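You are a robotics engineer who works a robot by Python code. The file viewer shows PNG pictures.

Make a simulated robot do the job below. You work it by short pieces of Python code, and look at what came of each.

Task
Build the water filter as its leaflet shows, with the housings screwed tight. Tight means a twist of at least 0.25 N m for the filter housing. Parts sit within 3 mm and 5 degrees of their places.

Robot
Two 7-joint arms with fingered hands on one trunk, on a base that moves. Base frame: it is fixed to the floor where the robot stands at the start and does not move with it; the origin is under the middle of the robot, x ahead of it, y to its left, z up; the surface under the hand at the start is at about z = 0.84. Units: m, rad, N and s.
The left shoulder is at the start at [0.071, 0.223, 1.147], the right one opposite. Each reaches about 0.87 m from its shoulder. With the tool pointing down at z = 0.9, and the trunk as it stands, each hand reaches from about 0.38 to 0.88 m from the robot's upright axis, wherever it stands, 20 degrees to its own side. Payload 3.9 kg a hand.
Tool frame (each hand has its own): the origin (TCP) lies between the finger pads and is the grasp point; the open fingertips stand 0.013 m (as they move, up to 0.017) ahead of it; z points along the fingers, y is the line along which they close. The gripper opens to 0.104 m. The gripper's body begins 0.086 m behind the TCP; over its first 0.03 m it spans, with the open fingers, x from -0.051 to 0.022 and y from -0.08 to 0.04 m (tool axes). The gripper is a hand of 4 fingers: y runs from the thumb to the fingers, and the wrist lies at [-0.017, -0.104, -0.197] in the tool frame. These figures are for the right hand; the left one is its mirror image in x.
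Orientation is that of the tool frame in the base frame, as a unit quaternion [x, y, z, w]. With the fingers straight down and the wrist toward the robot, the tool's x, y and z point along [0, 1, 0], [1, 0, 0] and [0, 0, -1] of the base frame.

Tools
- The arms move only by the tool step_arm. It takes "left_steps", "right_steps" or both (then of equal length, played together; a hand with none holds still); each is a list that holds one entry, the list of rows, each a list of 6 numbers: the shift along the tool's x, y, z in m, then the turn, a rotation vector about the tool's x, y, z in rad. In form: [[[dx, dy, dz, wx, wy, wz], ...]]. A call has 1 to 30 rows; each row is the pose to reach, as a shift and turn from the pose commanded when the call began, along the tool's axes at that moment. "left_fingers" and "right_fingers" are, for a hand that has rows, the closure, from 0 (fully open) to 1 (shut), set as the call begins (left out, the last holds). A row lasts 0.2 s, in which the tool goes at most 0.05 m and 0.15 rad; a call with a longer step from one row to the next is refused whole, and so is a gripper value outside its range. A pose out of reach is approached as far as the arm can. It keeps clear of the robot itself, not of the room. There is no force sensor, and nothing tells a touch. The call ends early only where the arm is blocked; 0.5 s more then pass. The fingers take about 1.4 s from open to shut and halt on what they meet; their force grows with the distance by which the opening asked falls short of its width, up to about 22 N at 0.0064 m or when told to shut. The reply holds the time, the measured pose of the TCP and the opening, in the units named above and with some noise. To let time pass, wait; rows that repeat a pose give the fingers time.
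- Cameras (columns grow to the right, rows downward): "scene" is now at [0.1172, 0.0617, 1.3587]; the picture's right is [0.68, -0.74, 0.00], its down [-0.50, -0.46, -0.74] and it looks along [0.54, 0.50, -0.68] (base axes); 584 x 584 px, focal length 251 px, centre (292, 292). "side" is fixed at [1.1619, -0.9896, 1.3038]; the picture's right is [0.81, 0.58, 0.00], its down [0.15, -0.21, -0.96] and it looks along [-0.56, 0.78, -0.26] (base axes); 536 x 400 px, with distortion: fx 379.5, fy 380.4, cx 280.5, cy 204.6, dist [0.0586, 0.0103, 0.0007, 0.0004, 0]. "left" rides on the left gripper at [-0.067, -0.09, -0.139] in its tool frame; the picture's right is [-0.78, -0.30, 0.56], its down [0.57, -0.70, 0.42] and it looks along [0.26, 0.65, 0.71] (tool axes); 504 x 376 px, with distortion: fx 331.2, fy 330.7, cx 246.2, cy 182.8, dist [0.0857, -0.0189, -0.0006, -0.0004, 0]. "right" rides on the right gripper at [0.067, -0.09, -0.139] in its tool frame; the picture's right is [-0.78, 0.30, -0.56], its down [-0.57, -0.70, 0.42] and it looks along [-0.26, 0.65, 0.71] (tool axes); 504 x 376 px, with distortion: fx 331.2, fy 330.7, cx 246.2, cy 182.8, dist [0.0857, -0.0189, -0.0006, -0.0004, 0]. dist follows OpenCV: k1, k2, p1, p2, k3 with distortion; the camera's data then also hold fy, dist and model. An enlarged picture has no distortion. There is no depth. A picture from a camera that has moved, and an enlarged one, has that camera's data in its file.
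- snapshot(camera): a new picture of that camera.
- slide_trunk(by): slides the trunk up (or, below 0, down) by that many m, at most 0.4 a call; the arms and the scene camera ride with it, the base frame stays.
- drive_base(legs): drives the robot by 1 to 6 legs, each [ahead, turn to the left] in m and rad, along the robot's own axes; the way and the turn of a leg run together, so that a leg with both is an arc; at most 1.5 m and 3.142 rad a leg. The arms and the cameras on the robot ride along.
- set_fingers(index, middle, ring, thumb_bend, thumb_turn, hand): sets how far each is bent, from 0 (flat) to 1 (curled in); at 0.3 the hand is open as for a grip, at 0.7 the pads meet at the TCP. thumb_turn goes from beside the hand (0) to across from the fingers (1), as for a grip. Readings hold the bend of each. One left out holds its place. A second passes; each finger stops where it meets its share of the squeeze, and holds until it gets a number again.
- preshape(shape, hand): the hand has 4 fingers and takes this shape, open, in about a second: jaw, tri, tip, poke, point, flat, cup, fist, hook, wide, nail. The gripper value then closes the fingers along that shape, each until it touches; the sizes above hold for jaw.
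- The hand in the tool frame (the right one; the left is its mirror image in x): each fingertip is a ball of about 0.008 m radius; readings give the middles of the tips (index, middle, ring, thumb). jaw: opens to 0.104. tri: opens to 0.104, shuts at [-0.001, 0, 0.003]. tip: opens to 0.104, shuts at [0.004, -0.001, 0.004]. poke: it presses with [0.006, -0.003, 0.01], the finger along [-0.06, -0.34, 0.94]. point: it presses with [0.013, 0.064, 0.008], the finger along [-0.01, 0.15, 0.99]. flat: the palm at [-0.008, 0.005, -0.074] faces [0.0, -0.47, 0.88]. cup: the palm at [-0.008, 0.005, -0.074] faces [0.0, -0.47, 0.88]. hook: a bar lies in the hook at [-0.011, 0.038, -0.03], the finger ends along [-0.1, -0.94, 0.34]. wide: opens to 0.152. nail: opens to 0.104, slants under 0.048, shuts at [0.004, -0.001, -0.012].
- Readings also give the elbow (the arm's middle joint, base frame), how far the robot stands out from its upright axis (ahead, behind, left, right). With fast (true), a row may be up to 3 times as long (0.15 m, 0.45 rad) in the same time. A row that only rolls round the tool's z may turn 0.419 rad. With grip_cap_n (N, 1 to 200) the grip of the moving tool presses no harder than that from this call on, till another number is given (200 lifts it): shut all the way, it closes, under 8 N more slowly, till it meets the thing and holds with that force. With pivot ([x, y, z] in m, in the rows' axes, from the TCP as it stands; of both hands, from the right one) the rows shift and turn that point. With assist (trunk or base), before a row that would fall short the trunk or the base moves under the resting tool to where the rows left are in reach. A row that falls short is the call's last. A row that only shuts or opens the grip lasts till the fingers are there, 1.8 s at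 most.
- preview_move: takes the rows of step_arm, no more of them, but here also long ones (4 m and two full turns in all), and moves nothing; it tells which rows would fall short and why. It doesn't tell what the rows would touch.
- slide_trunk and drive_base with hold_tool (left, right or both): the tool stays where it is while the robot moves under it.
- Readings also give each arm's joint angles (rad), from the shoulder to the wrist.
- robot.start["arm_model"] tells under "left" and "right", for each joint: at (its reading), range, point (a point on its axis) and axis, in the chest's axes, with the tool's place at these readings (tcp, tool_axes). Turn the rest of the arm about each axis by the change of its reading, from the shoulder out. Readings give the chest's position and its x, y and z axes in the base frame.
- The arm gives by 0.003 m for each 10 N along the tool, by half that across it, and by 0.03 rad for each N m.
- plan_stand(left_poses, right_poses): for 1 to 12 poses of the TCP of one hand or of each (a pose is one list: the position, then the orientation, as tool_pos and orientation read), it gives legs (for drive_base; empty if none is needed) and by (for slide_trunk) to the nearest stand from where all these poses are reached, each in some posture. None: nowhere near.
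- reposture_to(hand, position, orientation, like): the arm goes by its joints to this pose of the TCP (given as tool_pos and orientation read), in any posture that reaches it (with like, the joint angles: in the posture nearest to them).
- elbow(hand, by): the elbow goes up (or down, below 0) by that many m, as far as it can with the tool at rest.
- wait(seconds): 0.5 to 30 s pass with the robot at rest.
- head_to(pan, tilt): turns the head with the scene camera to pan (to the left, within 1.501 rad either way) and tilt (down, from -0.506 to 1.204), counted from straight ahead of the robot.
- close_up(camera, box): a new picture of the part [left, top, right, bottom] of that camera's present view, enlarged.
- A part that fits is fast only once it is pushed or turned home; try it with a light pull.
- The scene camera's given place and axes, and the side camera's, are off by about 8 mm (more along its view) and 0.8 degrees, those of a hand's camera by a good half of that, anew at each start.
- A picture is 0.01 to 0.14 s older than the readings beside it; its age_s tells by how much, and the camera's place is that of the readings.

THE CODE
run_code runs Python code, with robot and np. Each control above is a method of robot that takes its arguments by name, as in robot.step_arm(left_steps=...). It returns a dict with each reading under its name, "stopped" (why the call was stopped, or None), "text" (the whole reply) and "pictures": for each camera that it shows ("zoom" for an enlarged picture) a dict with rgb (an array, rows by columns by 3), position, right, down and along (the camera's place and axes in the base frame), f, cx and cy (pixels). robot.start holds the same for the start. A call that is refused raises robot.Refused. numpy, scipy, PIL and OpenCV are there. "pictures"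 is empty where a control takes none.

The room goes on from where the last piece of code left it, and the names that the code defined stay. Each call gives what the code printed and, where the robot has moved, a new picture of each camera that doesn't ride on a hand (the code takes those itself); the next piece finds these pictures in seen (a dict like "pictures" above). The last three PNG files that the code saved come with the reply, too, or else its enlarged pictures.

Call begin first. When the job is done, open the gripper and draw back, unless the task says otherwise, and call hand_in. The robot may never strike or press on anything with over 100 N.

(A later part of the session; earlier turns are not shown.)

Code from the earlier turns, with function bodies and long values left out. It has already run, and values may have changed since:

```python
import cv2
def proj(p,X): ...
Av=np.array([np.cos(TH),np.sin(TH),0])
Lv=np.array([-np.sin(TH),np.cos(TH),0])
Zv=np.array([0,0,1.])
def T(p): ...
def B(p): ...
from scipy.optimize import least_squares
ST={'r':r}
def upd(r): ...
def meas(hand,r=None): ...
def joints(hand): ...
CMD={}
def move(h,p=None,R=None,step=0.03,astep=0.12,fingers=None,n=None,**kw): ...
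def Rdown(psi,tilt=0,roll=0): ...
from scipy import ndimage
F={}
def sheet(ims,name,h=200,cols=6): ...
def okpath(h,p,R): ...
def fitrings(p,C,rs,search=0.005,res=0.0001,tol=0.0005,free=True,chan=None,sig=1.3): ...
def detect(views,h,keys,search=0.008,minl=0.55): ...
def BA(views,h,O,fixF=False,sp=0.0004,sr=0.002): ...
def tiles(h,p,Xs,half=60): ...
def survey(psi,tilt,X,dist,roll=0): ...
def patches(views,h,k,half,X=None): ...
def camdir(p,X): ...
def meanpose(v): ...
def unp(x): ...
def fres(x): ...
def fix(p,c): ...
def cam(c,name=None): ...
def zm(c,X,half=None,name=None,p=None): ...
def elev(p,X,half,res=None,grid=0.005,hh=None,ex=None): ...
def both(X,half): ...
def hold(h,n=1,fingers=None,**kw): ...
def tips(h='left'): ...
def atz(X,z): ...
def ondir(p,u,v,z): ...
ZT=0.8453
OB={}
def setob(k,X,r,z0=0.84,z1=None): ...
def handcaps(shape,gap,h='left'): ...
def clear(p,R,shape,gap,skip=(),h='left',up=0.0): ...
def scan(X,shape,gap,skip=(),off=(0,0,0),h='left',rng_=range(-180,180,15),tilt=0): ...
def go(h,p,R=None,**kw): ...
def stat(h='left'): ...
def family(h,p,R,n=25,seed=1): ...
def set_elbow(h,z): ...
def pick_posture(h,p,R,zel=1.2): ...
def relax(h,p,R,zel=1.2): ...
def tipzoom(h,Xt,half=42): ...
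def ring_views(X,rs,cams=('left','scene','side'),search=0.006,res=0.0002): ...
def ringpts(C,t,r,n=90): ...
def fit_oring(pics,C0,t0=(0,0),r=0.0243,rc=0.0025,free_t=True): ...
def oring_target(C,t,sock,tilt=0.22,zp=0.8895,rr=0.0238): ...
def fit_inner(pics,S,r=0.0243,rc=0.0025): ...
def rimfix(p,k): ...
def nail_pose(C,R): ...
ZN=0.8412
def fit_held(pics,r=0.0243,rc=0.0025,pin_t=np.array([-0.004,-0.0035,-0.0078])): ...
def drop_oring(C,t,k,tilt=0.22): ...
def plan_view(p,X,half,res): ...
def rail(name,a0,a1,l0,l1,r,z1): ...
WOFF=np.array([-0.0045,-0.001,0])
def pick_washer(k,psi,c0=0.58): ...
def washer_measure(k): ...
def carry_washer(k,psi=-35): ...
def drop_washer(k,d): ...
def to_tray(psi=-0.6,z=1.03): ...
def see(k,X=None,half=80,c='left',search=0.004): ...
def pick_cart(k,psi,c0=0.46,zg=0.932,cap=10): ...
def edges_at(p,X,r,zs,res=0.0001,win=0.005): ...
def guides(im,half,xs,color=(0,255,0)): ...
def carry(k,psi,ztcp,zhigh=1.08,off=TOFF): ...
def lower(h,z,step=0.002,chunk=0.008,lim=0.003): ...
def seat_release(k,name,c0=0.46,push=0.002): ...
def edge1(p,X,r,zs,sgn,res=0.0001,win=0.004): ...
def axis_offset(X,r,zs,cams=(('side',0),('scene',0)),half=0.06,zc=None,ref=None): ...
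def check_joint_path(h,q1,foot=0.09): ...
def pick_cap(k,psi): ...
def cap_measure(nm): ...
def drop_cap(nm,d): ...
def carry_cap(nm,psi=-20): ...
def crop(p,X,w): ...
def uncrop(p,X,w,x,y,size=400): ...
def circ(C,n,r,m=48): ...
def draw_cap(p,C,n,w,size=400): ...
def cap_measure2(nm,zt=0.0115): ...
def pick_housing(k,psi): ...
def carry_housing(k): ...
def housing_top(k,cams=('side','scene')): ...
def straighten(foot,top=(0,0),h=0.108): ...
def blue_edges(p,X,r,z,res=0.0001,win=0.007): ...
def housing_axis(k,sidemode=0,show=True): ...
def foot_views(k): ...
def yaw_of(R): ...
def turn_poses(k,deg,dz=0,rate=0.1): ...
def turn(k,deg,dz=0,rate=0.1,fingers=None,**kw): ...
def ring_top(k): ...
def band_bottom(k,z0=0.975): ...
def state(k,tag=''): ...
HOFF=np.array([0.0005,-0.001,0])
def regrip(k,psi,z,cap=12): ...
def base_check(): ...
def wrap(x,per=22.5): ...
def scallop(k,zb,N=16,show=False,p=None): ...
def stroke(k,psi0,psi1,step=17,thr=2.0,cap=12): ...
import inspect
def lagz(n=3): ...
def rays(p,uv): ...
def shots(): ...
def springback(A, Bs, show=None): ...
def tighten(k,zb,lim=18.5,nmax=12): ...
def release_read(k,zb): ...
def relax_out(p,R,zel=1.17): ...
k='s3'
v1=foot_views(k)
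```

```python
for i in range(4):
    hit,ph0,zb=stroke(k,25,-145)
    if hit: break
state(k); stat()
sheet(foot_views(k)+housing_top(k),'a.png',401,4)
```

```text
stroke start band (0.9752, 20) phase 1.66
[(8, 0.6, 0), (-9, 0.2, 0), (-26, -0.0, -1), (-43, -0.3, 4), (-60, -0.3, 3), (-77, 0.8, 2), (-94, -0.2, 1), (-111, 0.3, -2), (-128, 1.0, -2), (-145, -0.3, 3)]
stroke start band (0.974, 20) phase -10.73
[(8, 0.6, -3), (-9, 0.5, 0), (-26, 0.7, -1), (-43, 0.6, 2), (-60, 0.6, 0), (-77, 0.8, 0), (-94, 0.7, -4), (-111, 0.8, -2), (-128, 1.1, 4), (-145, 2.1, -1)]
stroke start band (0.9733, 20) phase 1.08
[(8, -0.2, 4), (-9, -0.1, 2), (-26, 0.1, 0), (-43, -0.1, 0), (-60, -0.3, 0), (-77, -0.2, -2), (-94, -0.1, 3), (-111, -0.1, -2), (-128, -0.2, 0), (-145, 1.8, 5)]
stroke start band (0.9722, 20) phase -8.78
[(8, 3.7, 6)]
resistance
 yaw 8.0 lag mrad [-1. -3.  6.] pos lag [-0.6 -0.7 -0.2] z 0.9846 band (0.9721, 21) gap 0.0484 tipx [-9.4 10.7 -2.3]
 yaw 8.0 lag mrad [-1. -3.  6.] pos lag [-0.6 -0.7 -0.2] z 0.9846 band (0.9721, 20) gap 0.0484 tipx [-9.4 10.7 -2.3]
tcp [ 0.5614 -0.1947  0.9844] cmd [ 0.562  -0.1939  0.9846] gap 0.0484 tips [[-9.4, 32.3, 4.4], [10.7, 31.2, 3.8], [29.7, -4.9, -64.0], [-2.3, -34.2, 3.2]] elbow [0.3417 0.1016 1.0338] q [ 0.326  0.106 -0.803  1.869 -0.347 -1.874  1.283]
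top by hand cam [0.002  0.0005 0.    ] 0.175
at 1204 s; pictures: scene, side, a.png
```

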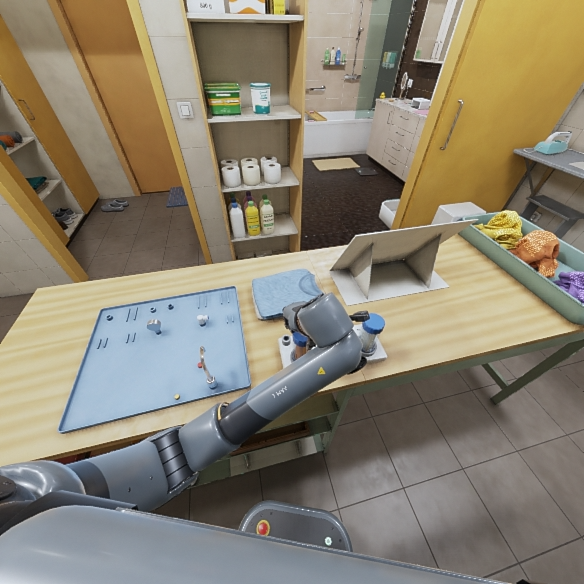

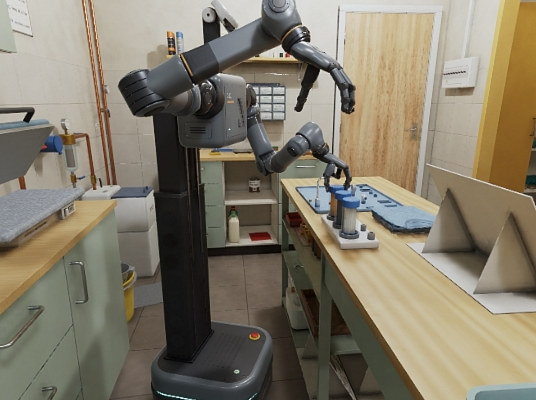

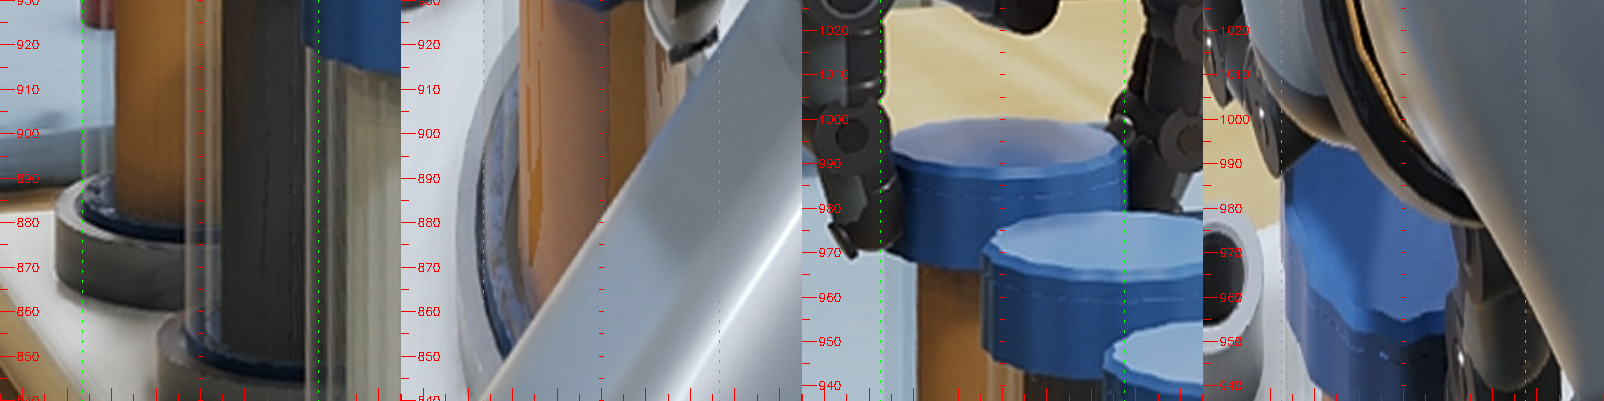

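```python
L=tighten(k,zb,lim=17,nmax=7); release_read(k,zb); stat()
```

```text
start [1.8 0.9 8.2] -5.68
4.0 [1.8 0.9 9.7] fit 72.9 housing turned 3.9 [-10.1  10.7  -0.7] [-0.8 -1.1 -0.2]
-0.0 [ 2.6 -1.1  8.5] fit 64.3 housing turned 7.5 [-10.1  10.7  -0.7] [-1.3 -0.3 -1.1]
-4.0 [ 4.5 -0.4 11.1] fit 93.8 housing turned 11.3 [-10.1  10.7  -1.2] [-1.1 -0.3 -1. ]
-8.0 [ 5.1 -2.5 13.9] fit 75.6 housing turned 15.1 [-10.1  10.7  -0.3] [-1.2 -0.3 -0.9]
-12.0 [ 0.   0.  18.4] fit 96.6 housing turned 18.7 [-10.1  10.7  -0.8] [-1.2 -0.4 -0.9]
lag [ 0.   0.  18.4] -> [-0.6  1.9  2.3] twist about 0.54 N m; phase -4.43 -2.89 band (0.9722, 20)
far shift px ((-8.464671899767097, 9.979193648111803), 0.8624717478434245) f 677.6
tcp [ 0.5603 -0.1947  0.9844] cmd [ 0.5618 -0.1943  0.9845] gap 0.0614 tips [[-9.8, 38.1, 3.5], [11.4, 38.2, 3.9], [29.4, -6.9, -53.9], [0.2, -39.1, 3.0]] elbow [0.3578 0.1389 1.0365] q [ 0.311  0.255 -0.812  2.002 -0.171 -1.703  1.052]
at 1212 s; pictures: scene, side, a.png
```

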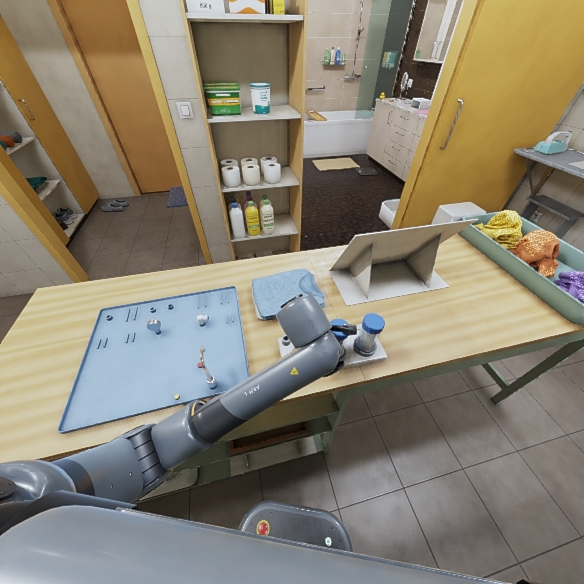

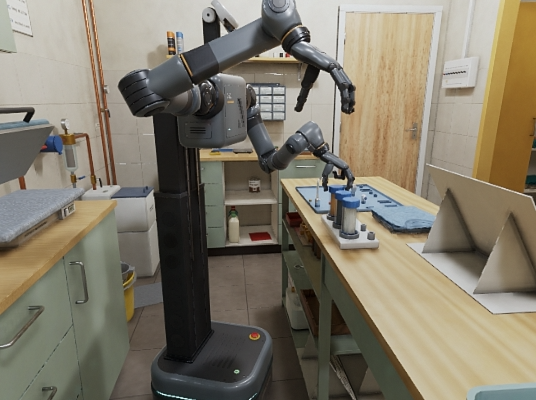

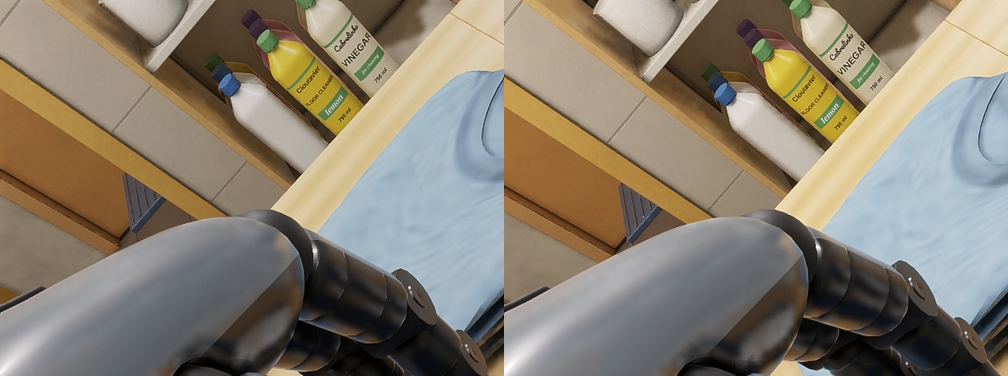

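```python
go('left',atz(CMD['left'][0],1.07),step=0.015); setob('H3',F['s3'],0.028,z1=0.995); stat()
go('left',B([0.70,-0.10,1.08]),Rdown(-0.6),step=0.025); stat(); set_elbow('left',1.2); stat(); base_check()
print({k:T(v) for k,v in F.items()})
```

```text
tcp [ 0.5605 -0.1953  1.0691] cmd [ 0.5618 -0.1943  1.07  ] gap 0.0614 tips [[-9.8, 38.1, 3.5], [11.4, 38.2, 3.9], [29.4, -6.9, -53.9], [0.2, -39.1, 3.0]] elbow [0.3849 0.1108 1.0524] q [ 0.461  0.218 -0.74   2.101 -0.084 -1.93   1.002]
tcp [ 0.6997 -0.1007  1.0798] cmd [ 0.7  -0.1   1.08] gap 0.0614 tips [[-9.8, 38.1, 3.5], [11.4, 38.2, 3.9], [29.4, -6.9, -53.9], [0.2, -39.1, 3.0]] elbow [0.4227 0.1864 1.0826] q [ 0.452  0.487 -0.3    2.009  0.454 -1.599  0.401]
tcp [ 0.6997 -0.1007  1.0795] cmd [ 0.7  -0.1   1.08] gap 0.0614 tips [[-9.8, 38.1, 3.5], [11.4, 38.2, 3.9], [29.4, -6.9, -53.9], [0.2, -39.1, 3.0]] elbow [0.4711 0.2768 1.1948] q [ 0.639  1.014 -0.66   2.07   0.777 -1.29   0.78 ]
base [('pOUT', [0.2, -0.2], np.float64(0.74)), ('s3', [-0.2, -0.2], np.float64(0.72)), ('s1', [0.1, -0.1], np.float64(0.75))]
{'pIN': array([ 0.6132, -0.4186,  0.8913]), 'pG': array([ 0.6167, -0.3384,  0.8912]), 'pOUT': array([ 0.6242, -0.1633,  0.8909]), 'post1': array([ 0.5555, -0.3857,  0.8847]), 'post2': array([ 0.5597, -0.2878,  0.8868]), 'post3': array([ 0.5633, -0.1913,  0.8883]), 's1': array([ 0.5528, -0.3832,  0.883 ]), 's2': array([ 0.5569, -0.2883,  0.8831]), 's3': array([ 0.5609, -0.1936,  0.8832]), 'o1': array([0.6923, 0.0962, 0.8479]), 'o2': array([0.856, 0.321, 0.853]), 'o3': array([0.5629, 0.3363, 0.8478]), 'w1': array([0.7704, 0.1411, 0.8485]), 'w2': array([0.8213, 0.0844, 0.8486]), 'w3': array([0.8583, 0.1231, 0.8486]), 'red': array([0.621, 0.089, 0.855]), 'yel': array([0.542 , 0.1475, 0.855 ]), 'c1': array([0.8715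, 0.19  , 0.872 ]), 'c3': array([0.871, 0.382, 0.872]), 'white': array([0.6918, 0.1581, 0.9446]), 'black': array([0.824 , 0.2076, 0.9446]), 'orange': array([0.5896, 0.2548, 0.9446]), 'h1': array([0.6   , 0.141 , 0.9648]), 'h2': array([0.683 , 0.259 , 0.9648]), 'h3': array([0.695 , 0.36  , 0.9648]), 'c2': array([0.8725, 0.251 , 0.872 ]), 'gauge': array([0.772 , 0.2205, 0.905 ]), 'elb': array([0.7735, 0.0835, 0.883 ]), 'tap': array([0.555, 0.058, 0.975]), 'whiteT': array([ 0.5528, -0.3832,  0.9733]), 'blackT': array([ 0.5569, -0.2883,  0.9733]), 'orangeT': array([ 0.5609, -0.1936,  0.9733])}
at 1216 s; pictures: scene, side, 2879_zoom.png, 2881_zoom.png, 2883_zoom.png
```

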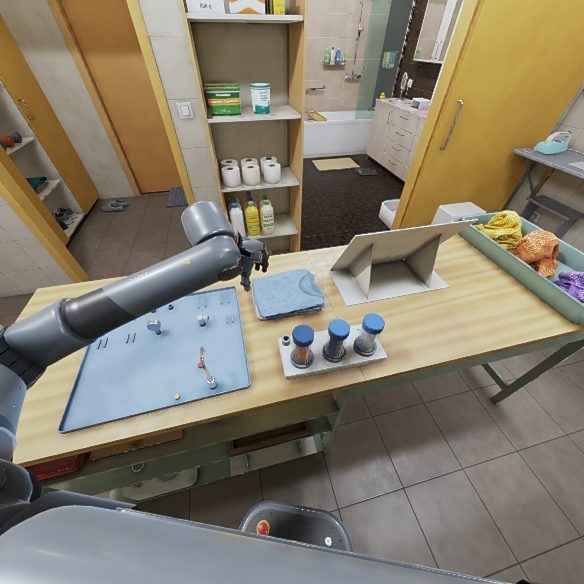

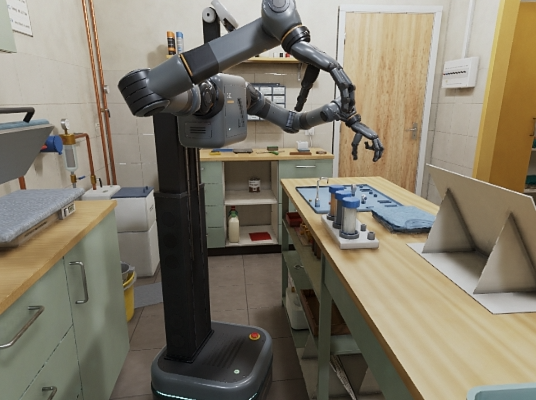

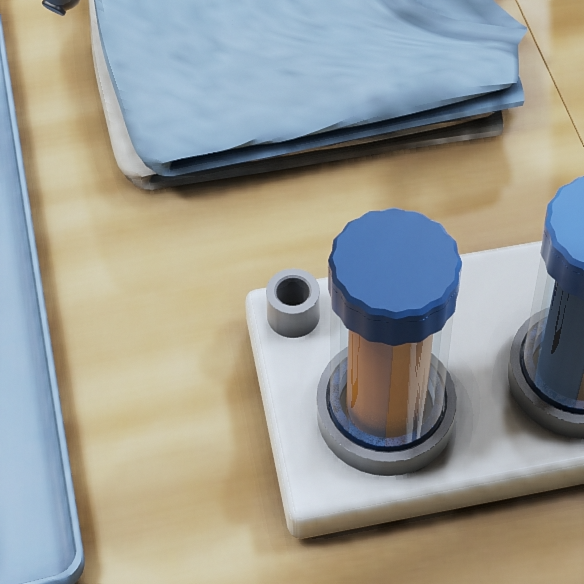

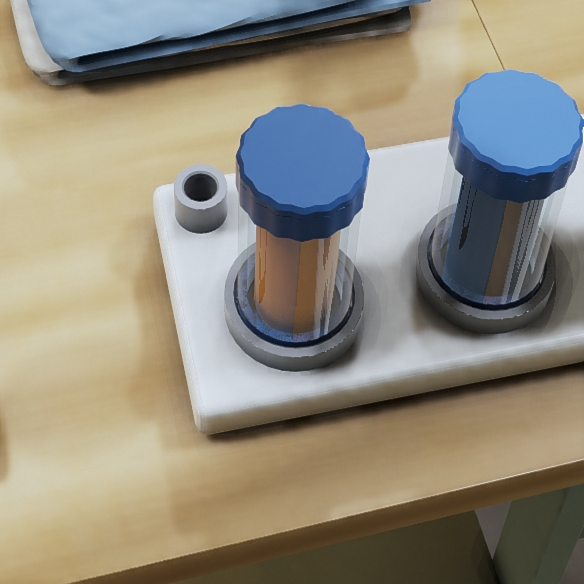

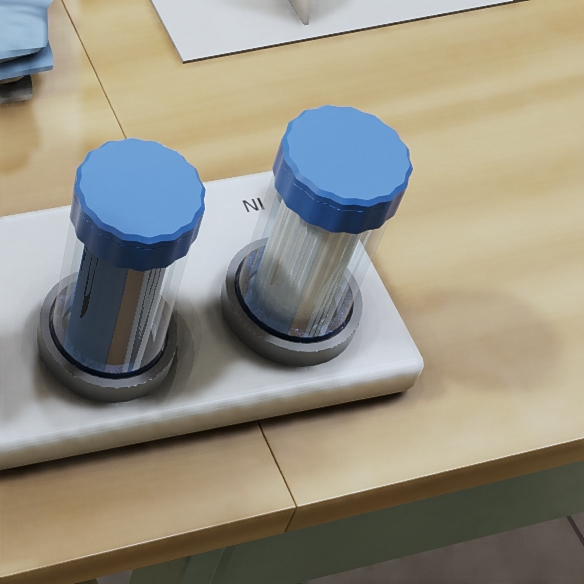

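View /workdir/runs/start0/leaflet.png

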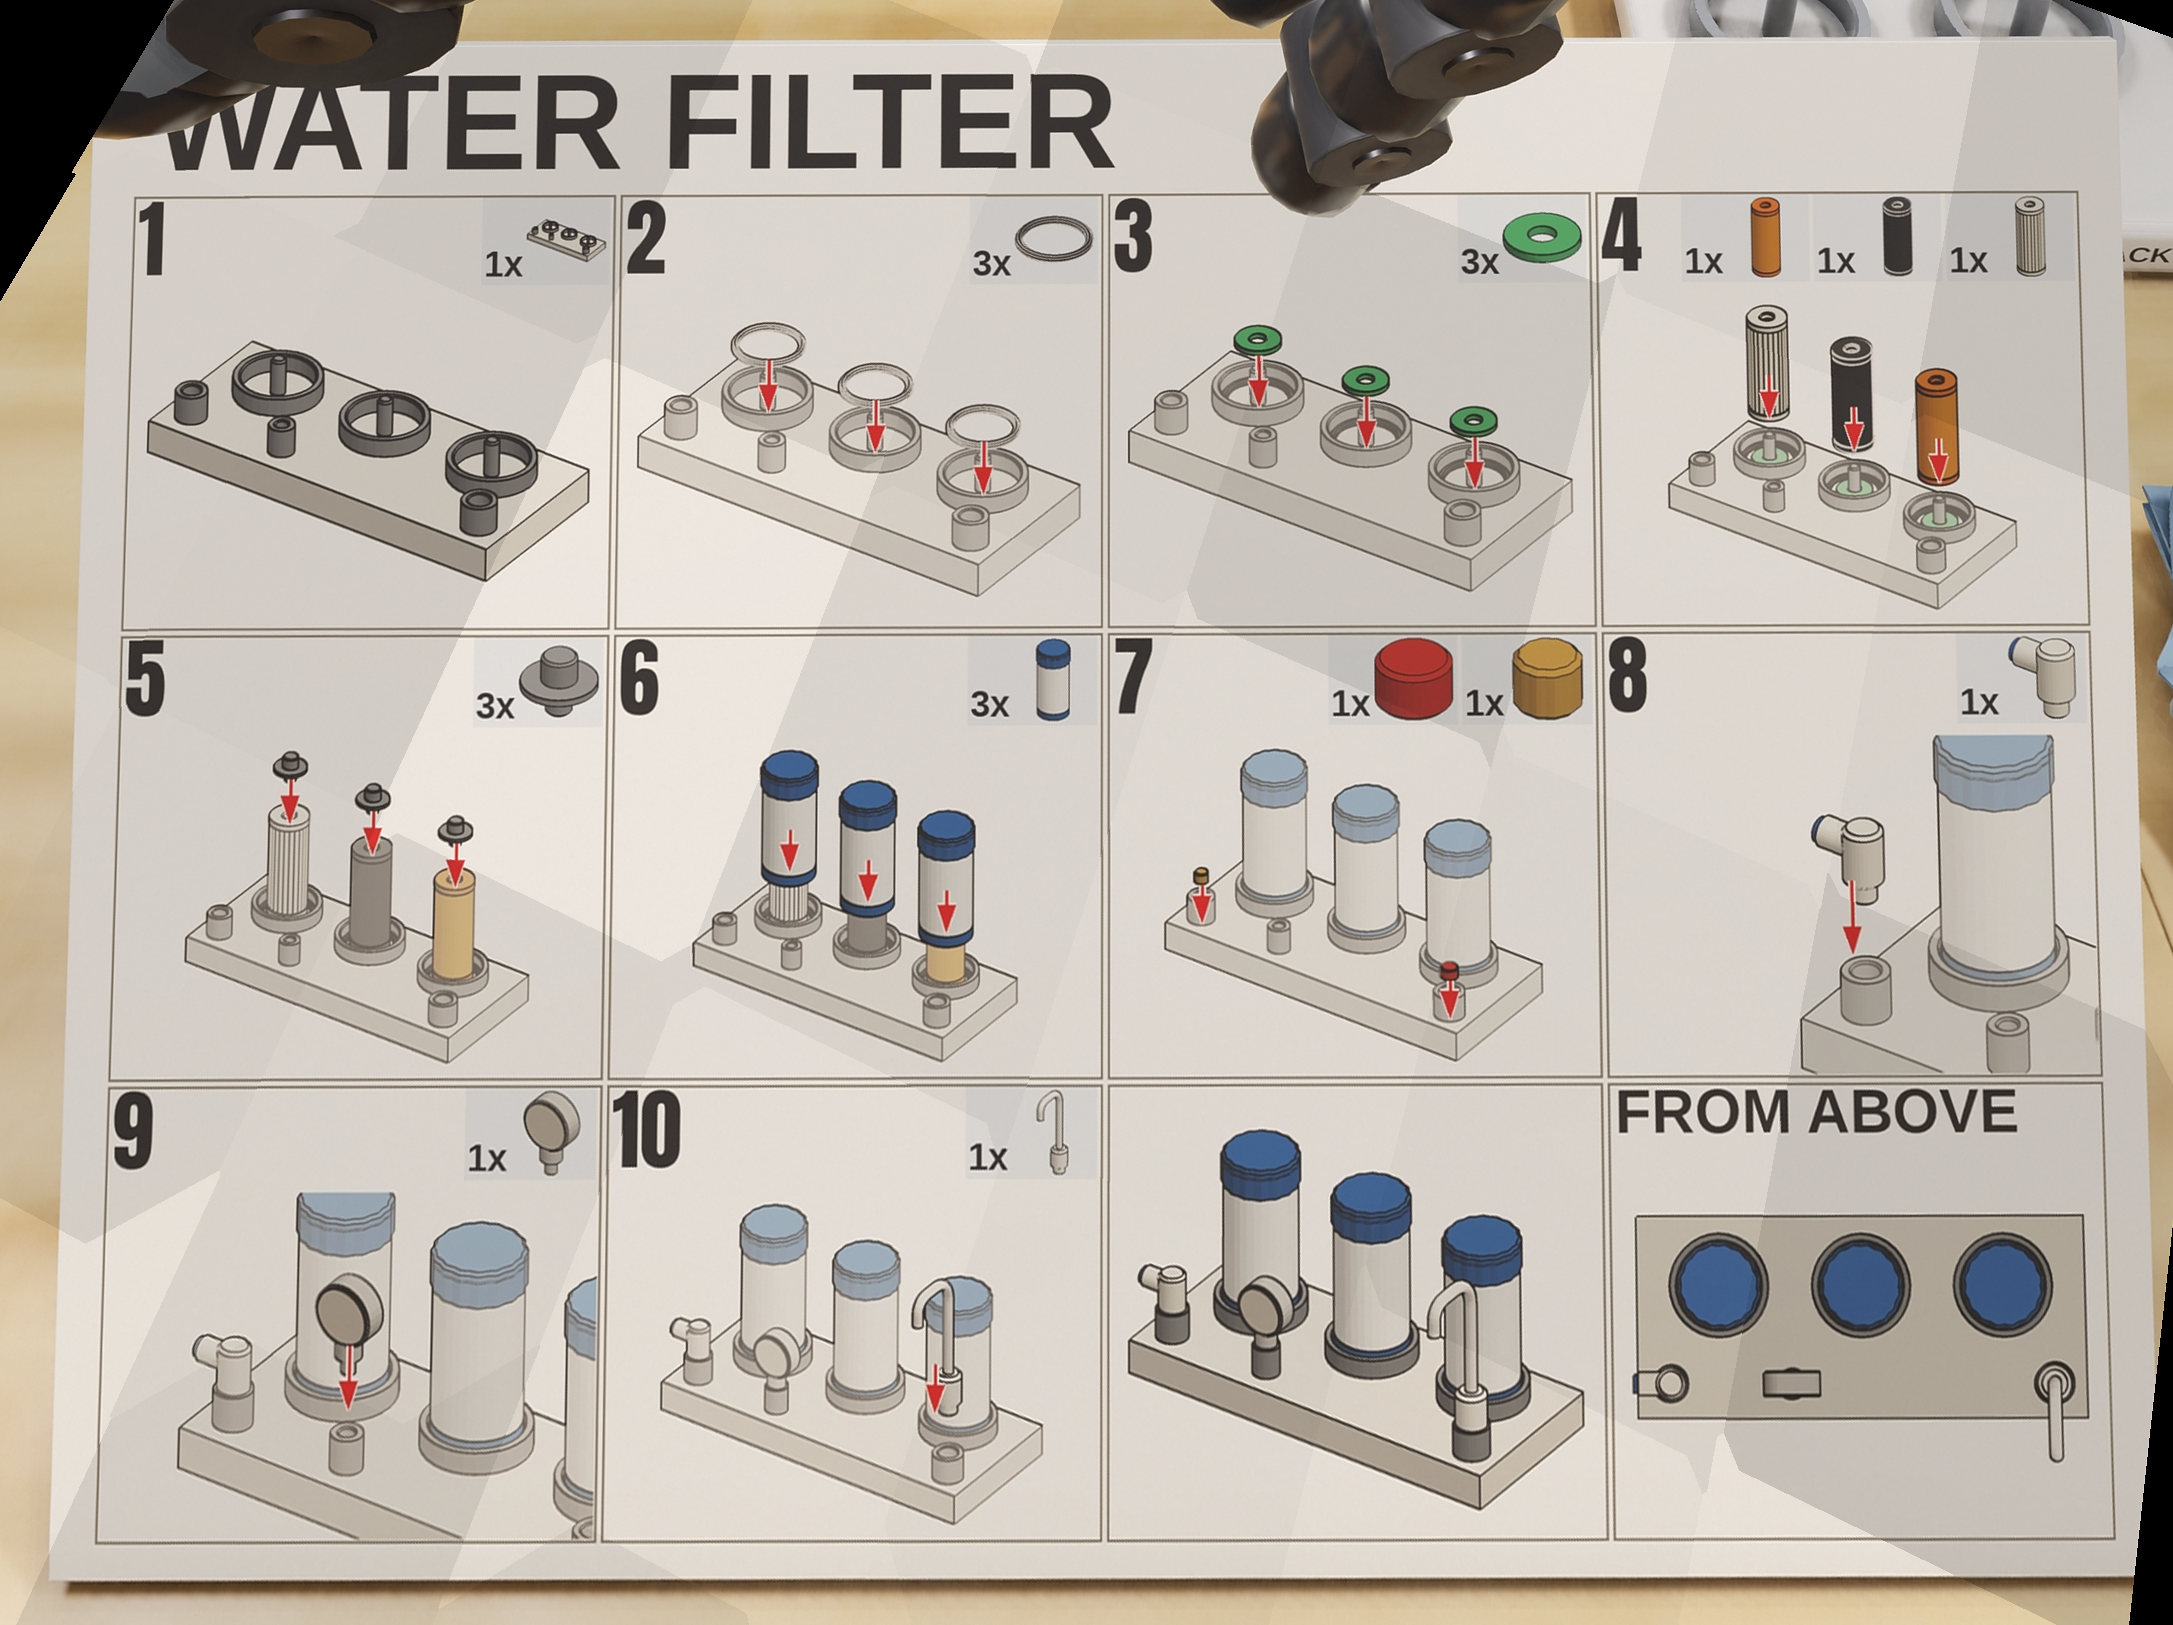

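```python
for n in ['white','black','orange','cap1','cap2','cap3','post1','post2','post3']: OB.pop(n,None)
W3=np.array([WOFF[0],WOFF[1],0]); print(WOFF)
for n,z in [('yel',ZN+0.0045),('red',ZN+0.005),('pIN',0.8875),('pOUT',0.8875)]:
    print(n,scan(atz(F[n],z),'nail',0.022,skip=(n,),off=W3,rng_=range(-180,91,15)))
```

```text
[-0.0045 -0.001   0.    ]
yel [(-180, -0.0033, 'rimnear_35'), (-165, -0.0033, 'rimnear_34'), (-150, -0.0033, 'rimnear_33'), (-135, -0.0032, 'rimnear_32'), (-120, -0.0017, 'rimnear_31'), (-105, 0.0013, 'rimnear_29'), (-90, 0.0063, 'rimnear_30'), (-75, 0.0085, 'rimnear_42'), (-60, 0.0035, 'rimnear_39'), (-45, 0.001, 'rimnear_39'), (-30, -0.0004, 'rimnear_36'), (-15, -0.002, 'rimnear_36'), (0, -0.0023, 'rimnear_35'), (15, -0.0023, 'rimnear_34'), (30, -0.0023, 'rimnear_33'), (45, -0.0019, 'rimnear_32'), (60, -0.0003, 'rimnear_31'), (75, -0.0032, 'tap_0'), (90, -0.0033, 'tap_1')]
red [(-180, -0.013, 'tap_3'), (-165, -0.0125, 'tap_3'), (-150, -0.0124, 'tap_3'), (-135, -0.0157, 'tap_1'), (-120, -0.0145, 'tap_2'), (-105, -0.0143, 'tap_3'), (-90, -0.006, 'tap_3'), (-75, 0.0023, 'tap_3'), (-60, 0.0082, 'tap_3'), (-45, 0.0114, 'tap_3'), (-30, 0.012, 'tap_3'), (-15, 0.0102, 'tap_3'), (0, 0.0013, 'tap'), (15, -0.0064, 'tap_1'), (30, -0.0183, 'tap_1'), (45, -0.0248, 'tap_0'), (60, -0.024, 'tap_0'), (75, -0.0183, 'tap_2'), (90, -0.0193, 'tap_3')]
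pIN [(-90, 0.0144, 'H1'), (-75, 0.0049, 'H1'), (-60, -0.0038, 'H1'), (-45, -0.0071, 'H1'), (-30, -0.0135, 'H1'), (-15, -0.0124, 'H1'), (0, -0.0118, 'H1')]
pOUT [(-180, -0.0025, 'H3'), (-165, -0.0112, 'H3'), (-150, -0.0198, 'H3'), (-135, -0.0165, 'H3'), (-120, -0.0049, 'H3'), (-105, 0.0075, 'H3'), (-90, 0.0163, 'H3'), (-75, 0.0233, 'H3'), (-60, 0.0241, 'H3'), (-45, 0.02, 'H3'), (-30, 0.0121, 'H3'), (-15, 0.0023, 'H3'), (0, -0.0053, 'H3'), (15, -0.0092, 'H3'), (30, -0.0138, 'H3'), (45, -0.0105, 'H3'), (60, -0.0123, 'H3'), (75, -0.0148, 'H3')]
at 1216 s; pictures: none, as the robot has not moved
```

```python
go('left',B([0.70,-0.22,1.07]),Rdown(-0.1),step=0.025)
upd(robot.preshape(shape='nail',hand='left')); ims=[]
for c in (0.8,0.88,0.92):
    hold('left',1,c,grip_cap_n=5); hold('left',2); stat()
    X=CMD['left'][0]+CMD['left'][1]@np.array([-0.0045,-0.001,-0.012]); ims.append(elev(zm('side',X),X,0.03,res=0.00012))
sheet(ims,'a.png',501,3)
sheet([tipzoom('left',[-0.0045,-0.001,-0.006],50)['rgb'],cam('left')['rgb']],'b.png',376,2)
```

```text
tcp [ 0.6993 -0.2211  1.0695] cmd [ 0.7  -0.22  1.07] gap 0.0211 tips [[-9.2, 16.7, -12.1], [10.3, -3.3, -44.5], [29.4, -6.8, -52.8], [-1.4, -19.0, -12.4]] elbow [0.5053 0.1305 1.1762] q [ 0.93   0.562 -0.916  1.723  0.45  -1.644  1.339]
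tcp [ 0.6993 -0.2211  1.0694] cmd [ 0.7  -0.22  1.07] gap 0.0137 tips [[-7.6, 13.7, -12.2], [10.9, -3.6, -46.1], [29.4, -7.3, -53.7], [-0.6, -15.5, -12.5]] elbow [0.5053 0.1305 1.1762] q [ 0.93   0.562 -0.916  1.723  0.45  -1.644  1.339]
tcp [ 0.6993 -0.2211  1.0694] cmd [ 0.7  -0.22  1.07] gap 0.0075 tips [[-8.4, 10.5, -11.3], [11.5, -2.8, -46.8], [29.7, -7.4, -54.1], [-0.6, -13.3, -13.4]] elbow [0.5053 0.1305 1.1762] q [ 0.93   0.562 -0.916  1.723  0.45  -1.644  1.339]
at 1226 s; pictures: scene, side, a.png, b.png
```

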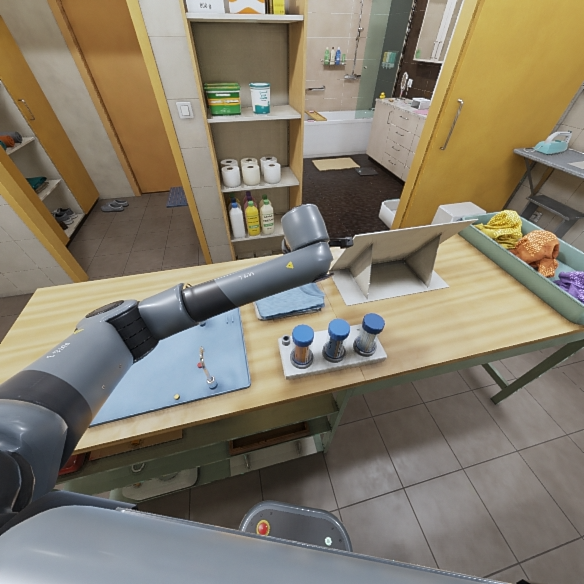

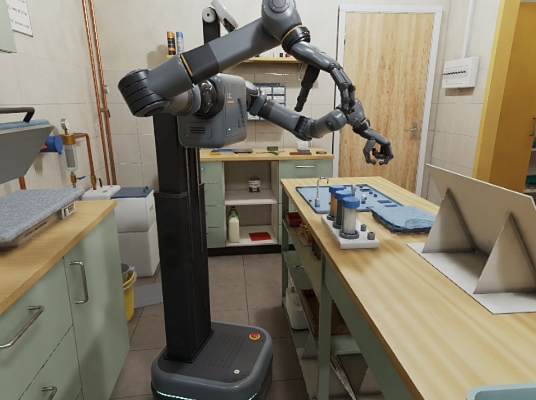

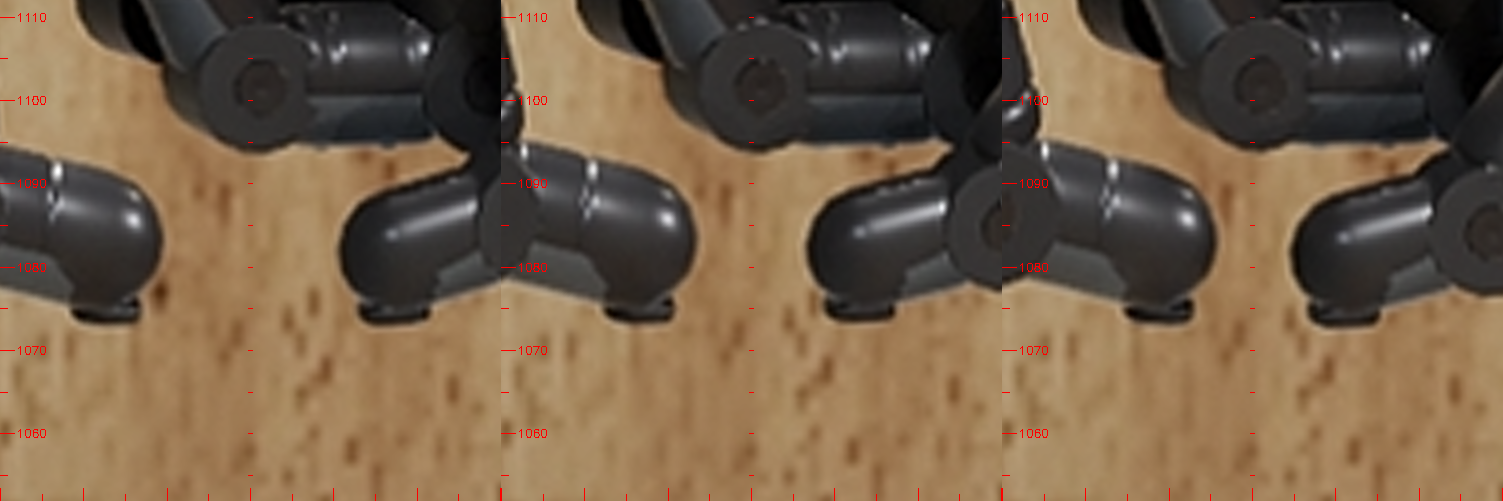

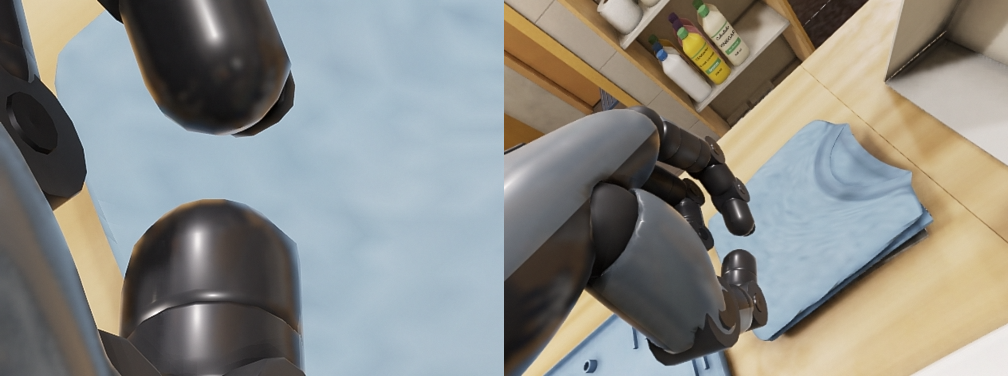

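```python
hold('left',1,0.85)
R=Rdown(np.radians(-80)); Py=F['yel']-R@W3
go('left',B([0.66,0.10,1.05]),Rdown(-1.0),step=0.03); stat()
if ST['r']['left_elbow'][2]>1.27: set_elbow('left',1.18)
go('left',atz(Py+B([0.0,0.02,0]),1.02),R,step=0.025); stat()
print(clear(atz(Py,0.90),R,'nail',0.018,('yel',),up=0.2),clear(atz(Py,ZN+0.005),R,'nail',0.018,('yel',),up=0.2))
```

```text
tcp [0.659  0.0982 1.0508] cmd [0.66 0.1  1.05] gap 0.0133 tips [[-9.1, 15.5, -10.9], [11.5, -2.8, -46.8], [29.7, -7.4, -54.1], [-1.4, -15.1, -13.1]] elbow [0.3449 0.4075 1.3302] q [-0.326  1.67   0.101  2.19   1.602 -0.686 -0.103]
tcp [0.5456 0.1656 1.019 ] cmd [0.5466 0.1673 1.02  ] gap 0.0133 tips [[-9.1, 15.5, -10.9], [11.5, -2.8, -46.8], [29.7, -7.4, -54.1], [-1.4, -15.1, -13.1]] elbow [0.2188 0.4049 1.1771] q [-0.599  0.977  0.518  2.346  1.607 -1.323 -0.768]
(0.025, 'tap') (0.0095, 'rimnear_30')
at 1232 s; pictures: scene, side
```

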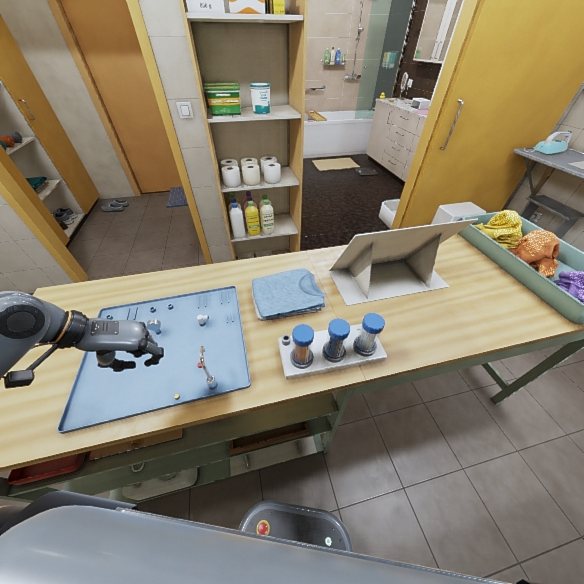

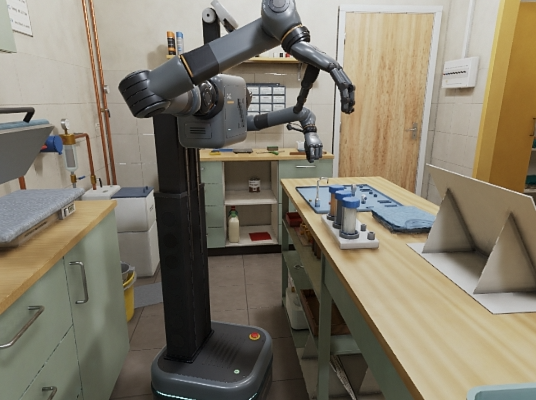

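```python
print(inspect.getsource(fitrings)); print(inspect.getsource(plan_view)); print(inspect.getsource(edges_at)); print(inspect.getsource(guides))
hold('left',1,0.82)
go('left',atz(Py+B([0.0,0.02,0]),0.92),R,step=0.025); go('left',atz(Py,0.872),R,step=0.015); hold('left',2); stat()
X=atz(F['yel'],ZT+0.009); pl=zm('left',X,42)
sheet([plan_view(pl,X,0.015),elev(pl,X,0.015,grid=0.005),elev(zm('side',X),X,0.015),elev(zm('scene',X),X,0.015)],'a.png',401,4)
```

```text
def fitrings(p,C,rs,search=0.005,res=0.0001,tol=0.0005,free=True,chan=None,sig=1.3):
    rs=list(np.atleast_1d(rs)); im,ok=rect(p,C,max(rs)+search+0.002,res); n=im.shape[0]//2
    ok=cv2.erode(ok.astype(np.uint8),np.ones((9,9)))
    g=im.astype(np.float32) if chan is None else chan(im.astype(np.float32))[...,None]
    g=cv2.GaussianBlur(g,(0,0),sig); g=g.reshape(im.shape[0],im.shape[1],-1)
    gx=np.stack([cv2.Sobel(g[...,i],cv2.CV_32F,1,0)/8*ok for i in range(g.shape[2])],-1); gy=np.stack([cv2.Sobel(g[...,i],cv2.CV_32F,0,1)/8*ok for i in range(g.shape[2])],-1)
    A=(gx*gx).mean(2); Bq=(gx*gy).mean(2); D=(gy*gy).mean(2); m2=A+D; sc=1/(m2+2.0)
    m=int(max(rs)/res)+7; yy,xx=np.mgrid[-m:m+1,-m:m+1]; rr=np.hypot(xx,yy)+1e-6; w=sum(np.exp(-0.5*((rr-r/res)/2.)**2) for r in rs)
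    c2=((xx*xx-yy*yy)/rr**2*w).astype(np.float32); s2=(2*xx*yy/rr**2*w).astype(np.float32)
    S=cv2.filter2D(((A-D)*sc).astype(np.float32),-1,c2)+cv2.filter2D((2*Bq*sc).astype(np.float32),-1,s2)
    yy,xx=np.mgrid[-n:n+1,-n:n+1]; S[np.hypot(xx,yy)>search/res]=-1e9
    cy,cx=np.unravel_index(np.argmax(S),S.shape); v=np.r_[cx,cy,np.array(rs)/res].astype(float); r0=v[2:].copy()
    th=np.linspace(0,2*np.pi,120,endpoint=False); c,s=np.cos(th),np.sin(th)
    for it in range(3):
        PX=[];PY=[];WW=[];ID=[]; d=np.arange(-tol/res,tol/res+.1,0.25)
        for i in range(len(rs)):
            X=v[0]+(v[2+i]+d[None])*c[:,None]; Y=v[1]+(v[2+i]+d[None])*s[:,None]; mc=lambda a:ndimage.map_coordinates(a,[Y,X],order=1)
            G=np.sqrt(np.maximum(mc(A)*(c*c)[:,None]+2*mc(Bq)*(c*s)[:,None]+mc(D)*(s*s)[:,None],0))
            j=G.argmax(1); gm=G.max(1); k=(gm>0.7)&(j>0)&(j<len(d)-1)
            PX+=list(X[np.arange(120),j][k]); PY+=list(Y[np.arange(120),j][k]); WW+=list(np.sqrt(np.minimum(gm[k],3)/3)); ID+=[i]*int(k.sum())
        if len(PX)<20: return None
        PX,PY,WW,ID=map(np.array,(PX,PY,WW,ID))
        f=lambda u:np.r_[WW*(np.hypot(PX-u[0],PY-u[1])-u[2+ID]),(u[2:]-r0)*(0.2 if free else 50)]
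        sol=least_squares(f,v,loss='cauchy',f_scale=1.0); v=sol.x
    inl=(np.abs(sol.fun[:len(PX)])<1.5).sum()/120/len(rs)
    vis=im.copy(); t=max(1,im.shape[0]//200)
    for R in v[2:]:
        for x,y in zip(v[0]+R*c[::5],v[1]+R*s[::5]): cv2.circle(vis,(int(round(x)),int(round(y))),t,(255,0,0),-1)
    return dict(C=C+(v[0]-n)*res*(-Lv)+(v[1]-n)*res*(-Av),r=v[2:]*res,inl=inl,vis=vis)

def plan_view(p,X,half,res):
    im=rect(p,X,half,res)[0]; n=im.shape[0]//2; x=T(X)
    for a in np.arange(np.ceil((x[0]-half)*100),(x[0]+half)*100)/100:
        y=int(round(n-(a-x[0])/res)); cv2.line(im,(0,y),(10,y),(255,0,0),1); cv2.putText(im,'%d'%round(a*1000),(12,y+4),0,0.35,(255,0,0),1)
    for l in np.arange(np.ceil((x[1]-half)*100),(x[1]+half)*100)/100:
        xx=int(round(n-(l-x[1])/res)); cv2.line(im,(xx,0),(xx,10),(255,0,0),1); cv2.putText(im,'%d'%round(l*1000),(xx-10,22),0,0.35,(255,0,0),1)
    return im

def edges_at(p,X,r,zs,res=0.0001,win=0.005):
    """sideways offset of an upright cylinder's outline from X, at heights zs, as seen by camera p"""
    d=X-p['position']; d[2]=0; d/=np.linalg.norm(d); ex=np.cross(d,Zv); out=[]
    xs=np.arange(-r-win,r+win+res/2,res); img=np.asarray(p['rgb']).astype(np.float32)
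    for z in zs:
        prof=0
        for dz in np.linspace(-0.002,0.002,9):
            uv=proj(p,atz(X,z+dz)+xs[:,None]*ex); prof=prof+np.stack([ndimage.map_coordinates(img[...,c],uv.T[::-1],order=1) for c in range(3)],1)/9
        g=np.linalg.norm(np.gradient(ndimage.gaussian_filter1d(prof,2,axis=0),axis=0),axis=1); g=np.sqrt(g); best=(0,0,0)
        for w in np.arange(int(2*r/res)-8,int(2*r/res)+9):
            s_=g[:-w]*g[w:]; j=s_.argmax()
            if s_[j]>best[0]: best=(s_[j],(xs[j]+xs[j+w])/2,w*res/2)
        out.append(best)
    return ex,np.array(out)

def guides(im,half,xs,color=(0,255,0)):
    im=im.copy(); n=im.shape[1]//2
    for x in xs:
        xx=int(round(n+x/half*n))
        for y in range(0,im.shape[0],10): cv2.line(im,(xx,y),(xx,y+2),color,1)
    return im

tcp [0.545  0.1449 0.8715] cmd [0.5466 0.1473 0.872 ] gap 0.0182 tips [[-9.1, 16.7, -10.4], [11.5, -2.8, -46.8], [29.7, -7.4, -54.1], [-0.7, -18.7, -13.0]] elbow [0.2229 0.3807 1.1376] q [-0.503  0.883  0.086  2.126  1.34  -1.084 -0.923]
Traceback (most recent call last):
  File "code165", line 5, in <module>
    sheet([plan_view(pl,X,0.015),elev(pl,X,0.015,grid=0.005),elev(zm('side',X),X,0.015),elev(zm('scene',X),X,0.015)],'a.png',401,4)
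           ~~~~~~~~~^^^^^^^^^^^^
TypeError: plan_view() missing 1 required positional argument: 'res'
at 1236 s; pictures: scene, side, 2917_zoom.png
```

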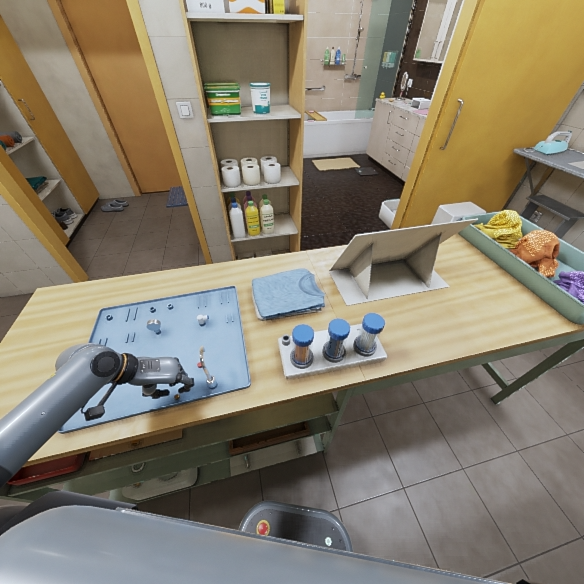

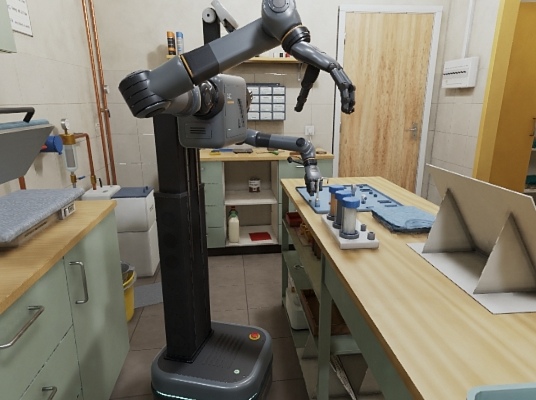

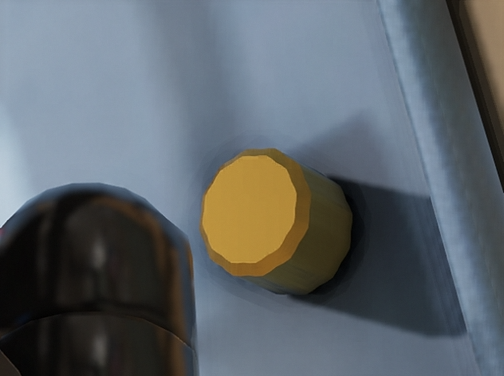

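```python
def cmask(p,kind):
    im=cv2.GaussianBlur(np.asarray(p['rgb']).astype(np.float32),(0,0),0.8); r,g,b=im[...,0],im[...,1],im[...,2]
    return ((g-b)/(g+b+8)>0.13)&(r>0.9*g)&(g>22) if kind=='yel' else ((r-g)/(r+g+8)>0.25)
def cyl_fit(p,kind,X,r,h,ch=0.001,z0=None,freeh=True,dirs=None):
    z0=ZT if z0 is None else z0; m=cmask(p,kind); lab,n=ndimage.label(m); c=proj(p,atz(X,z0+h/2))[0]
    i=min(range(1,n+1),key=lambda i:np.hypot(*(np.array(ndimage.center_of_mass(lab==i))[::-1]-c))+1e4*((lab==i).sum()<100))
    v,u=np.nonzero(lab==i); D=np.stack([np.cos(np.radians(np.arange(0,360,7.5))),np.sin(np.radians(np.arange(0,360,7.5)))],1); H=(np.stack([u,v],1)@D.T).max(0)+0.5
    th=np.linspace(0,2*np.pi,72,endpoint=False); U=np.cos(th)[:,None]*Av+np.sin(th)[:,None]*Lv
    def pts(x):
        C=atz(X,z0)+B([x[0],x[1],0])/1000; rr=x[2]/1000; hh=x[3]/1000
        return proj(p,np.vstack([C+rr*U,C+rr*U+Zv*(hh-ch),C+(rr-ch)*U+Zv*hh]))
    s=least_squares(lambda x:np.r_[(pts(x)@D.T).max(0)-H,(x[3]-h*1000)*(0.1 if freeh else 100)],[0,0,r*1000,h*1000],loss='cauchy')
    vis=np.asarray(p['rgb']).astype(np.uint8).copy()
    for q in pts(s.x)[::2]: cv2.circle(vis,tuple(int(round(t)) for t in q),1,(255,0,255),-1)
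    print(kind,'offset mm',s.x[:2].round(2),'r',s.x[2].round(2),'h',s.x[3].round(2),'rms',np.sqrt(np.mean(s.fun**2)).round(2)); return X+B([s.x[0],s.x[1],0])/1000,vis
Y1,v=cyl_fit(pl,'yel',F['yel'],0.006,0.009)
o=fitrings(pl,atz(F['yel'],ZT+0.009),[0.005],0.004); print(T(o['C']-atz(F['yel'],ZT+0.009)),o['r'],o['inl'])
sheet([v,o['vis'],elev(zm('side',X),X+[0,0,0.008],0.025),elev(zm('scene',X),X+[0,0,0.008],0.025)],'a.png',401,4)
```

```text
yel offset mm [0.81 1.69] r 6.02 h 9.4 rms 1.41
[0.0009 0.0015 0.    ] [0.0051] 0.9916666666666667
at 1236 s; pictures: none, as the robot has not moved
```

View /workdir/runs/start0/a.png

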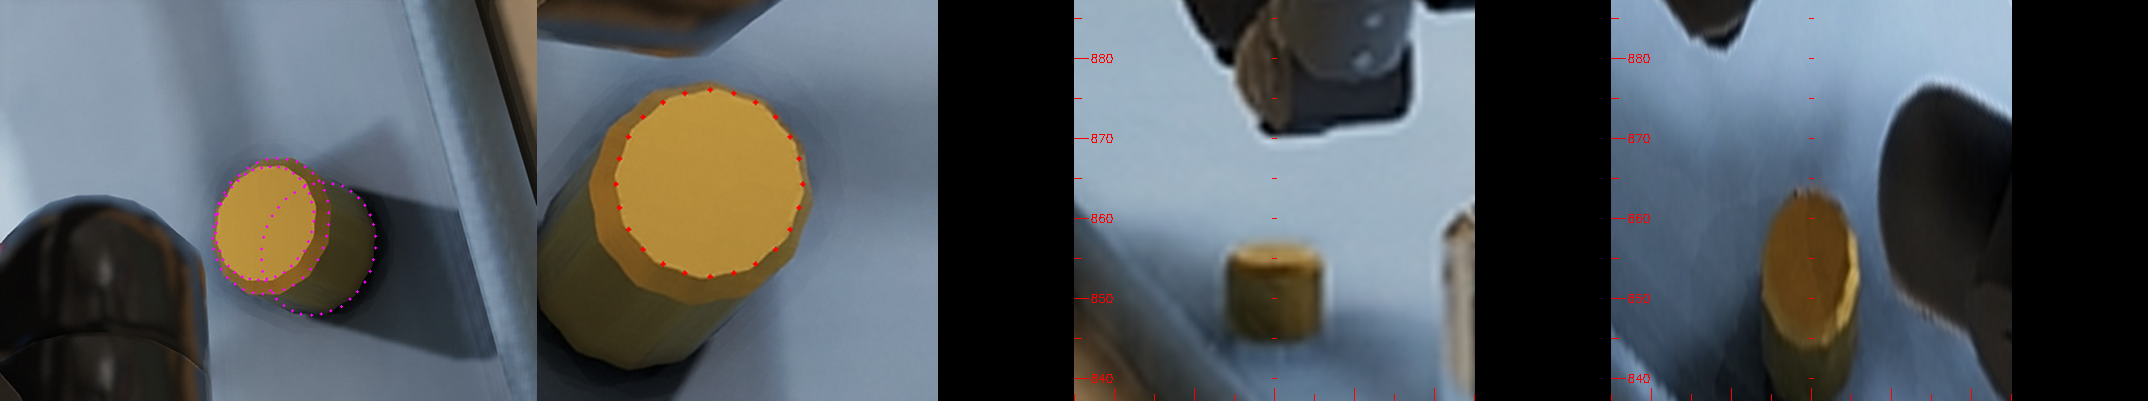

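```python
import os; print(os.getcwd(), os.path.getmtime('a.png'))
sheet([v,o['vis'],elev(zm('side',X),X+[0,0,0.008],0.025),elev(zm('scene',X),X+[0,0,0.008],0.025)],'b.png',401,4)
```

```text
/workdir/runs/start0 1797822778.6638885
at 1236 s; pictures: none, as the robot has not moved
```

```python
F['yel']=atz(Y1,ZT+0.0095); W3=np.array([-0.0045,-0.0012,0]); Py=F['yel']-R@W3
go('left',atz(Py,ZN+0.014),R,step=0.006); hold('left',2); stat()
pl=zm('left',X,42); Y2,v=cyl_fit(pl,'yel',F['yel'],0.006,0.0095)
o=fitrings(pl,F['yel'],[0.005],0.004); print(T(o['C']-F['yel']),o['r'],o['inl'])
sheet([v,elev(zm('side',X),X+[0,0,0.003],0.02),elev(zm('scene',X),X+[0,0,0.003],0.02)],'a.png',401,3)
```

```text
tcp [0.5468 0.1457 0.8542] cmd [0.5475 0.1488 0.8552] gap 0.0182 tips [[-9.1, 16.7, -10.4], [11.5, -2.8, -46.8], [29.7, -7.4, -54.1], [-0.7, -18.7, -13.0]] elbow [0.2289 0.3774 1.1338] q [-0.485  0.869  0.052  2.08   1.33  -1.063 -0.953]
yel offset mm [-0.66 -0.03] r 5.85 h 9.87 rms 1.4
[-0.0006 -0.      0.    ] [0.0051] 0.925
at 1237 s; pictures: scene, side, a.png
```

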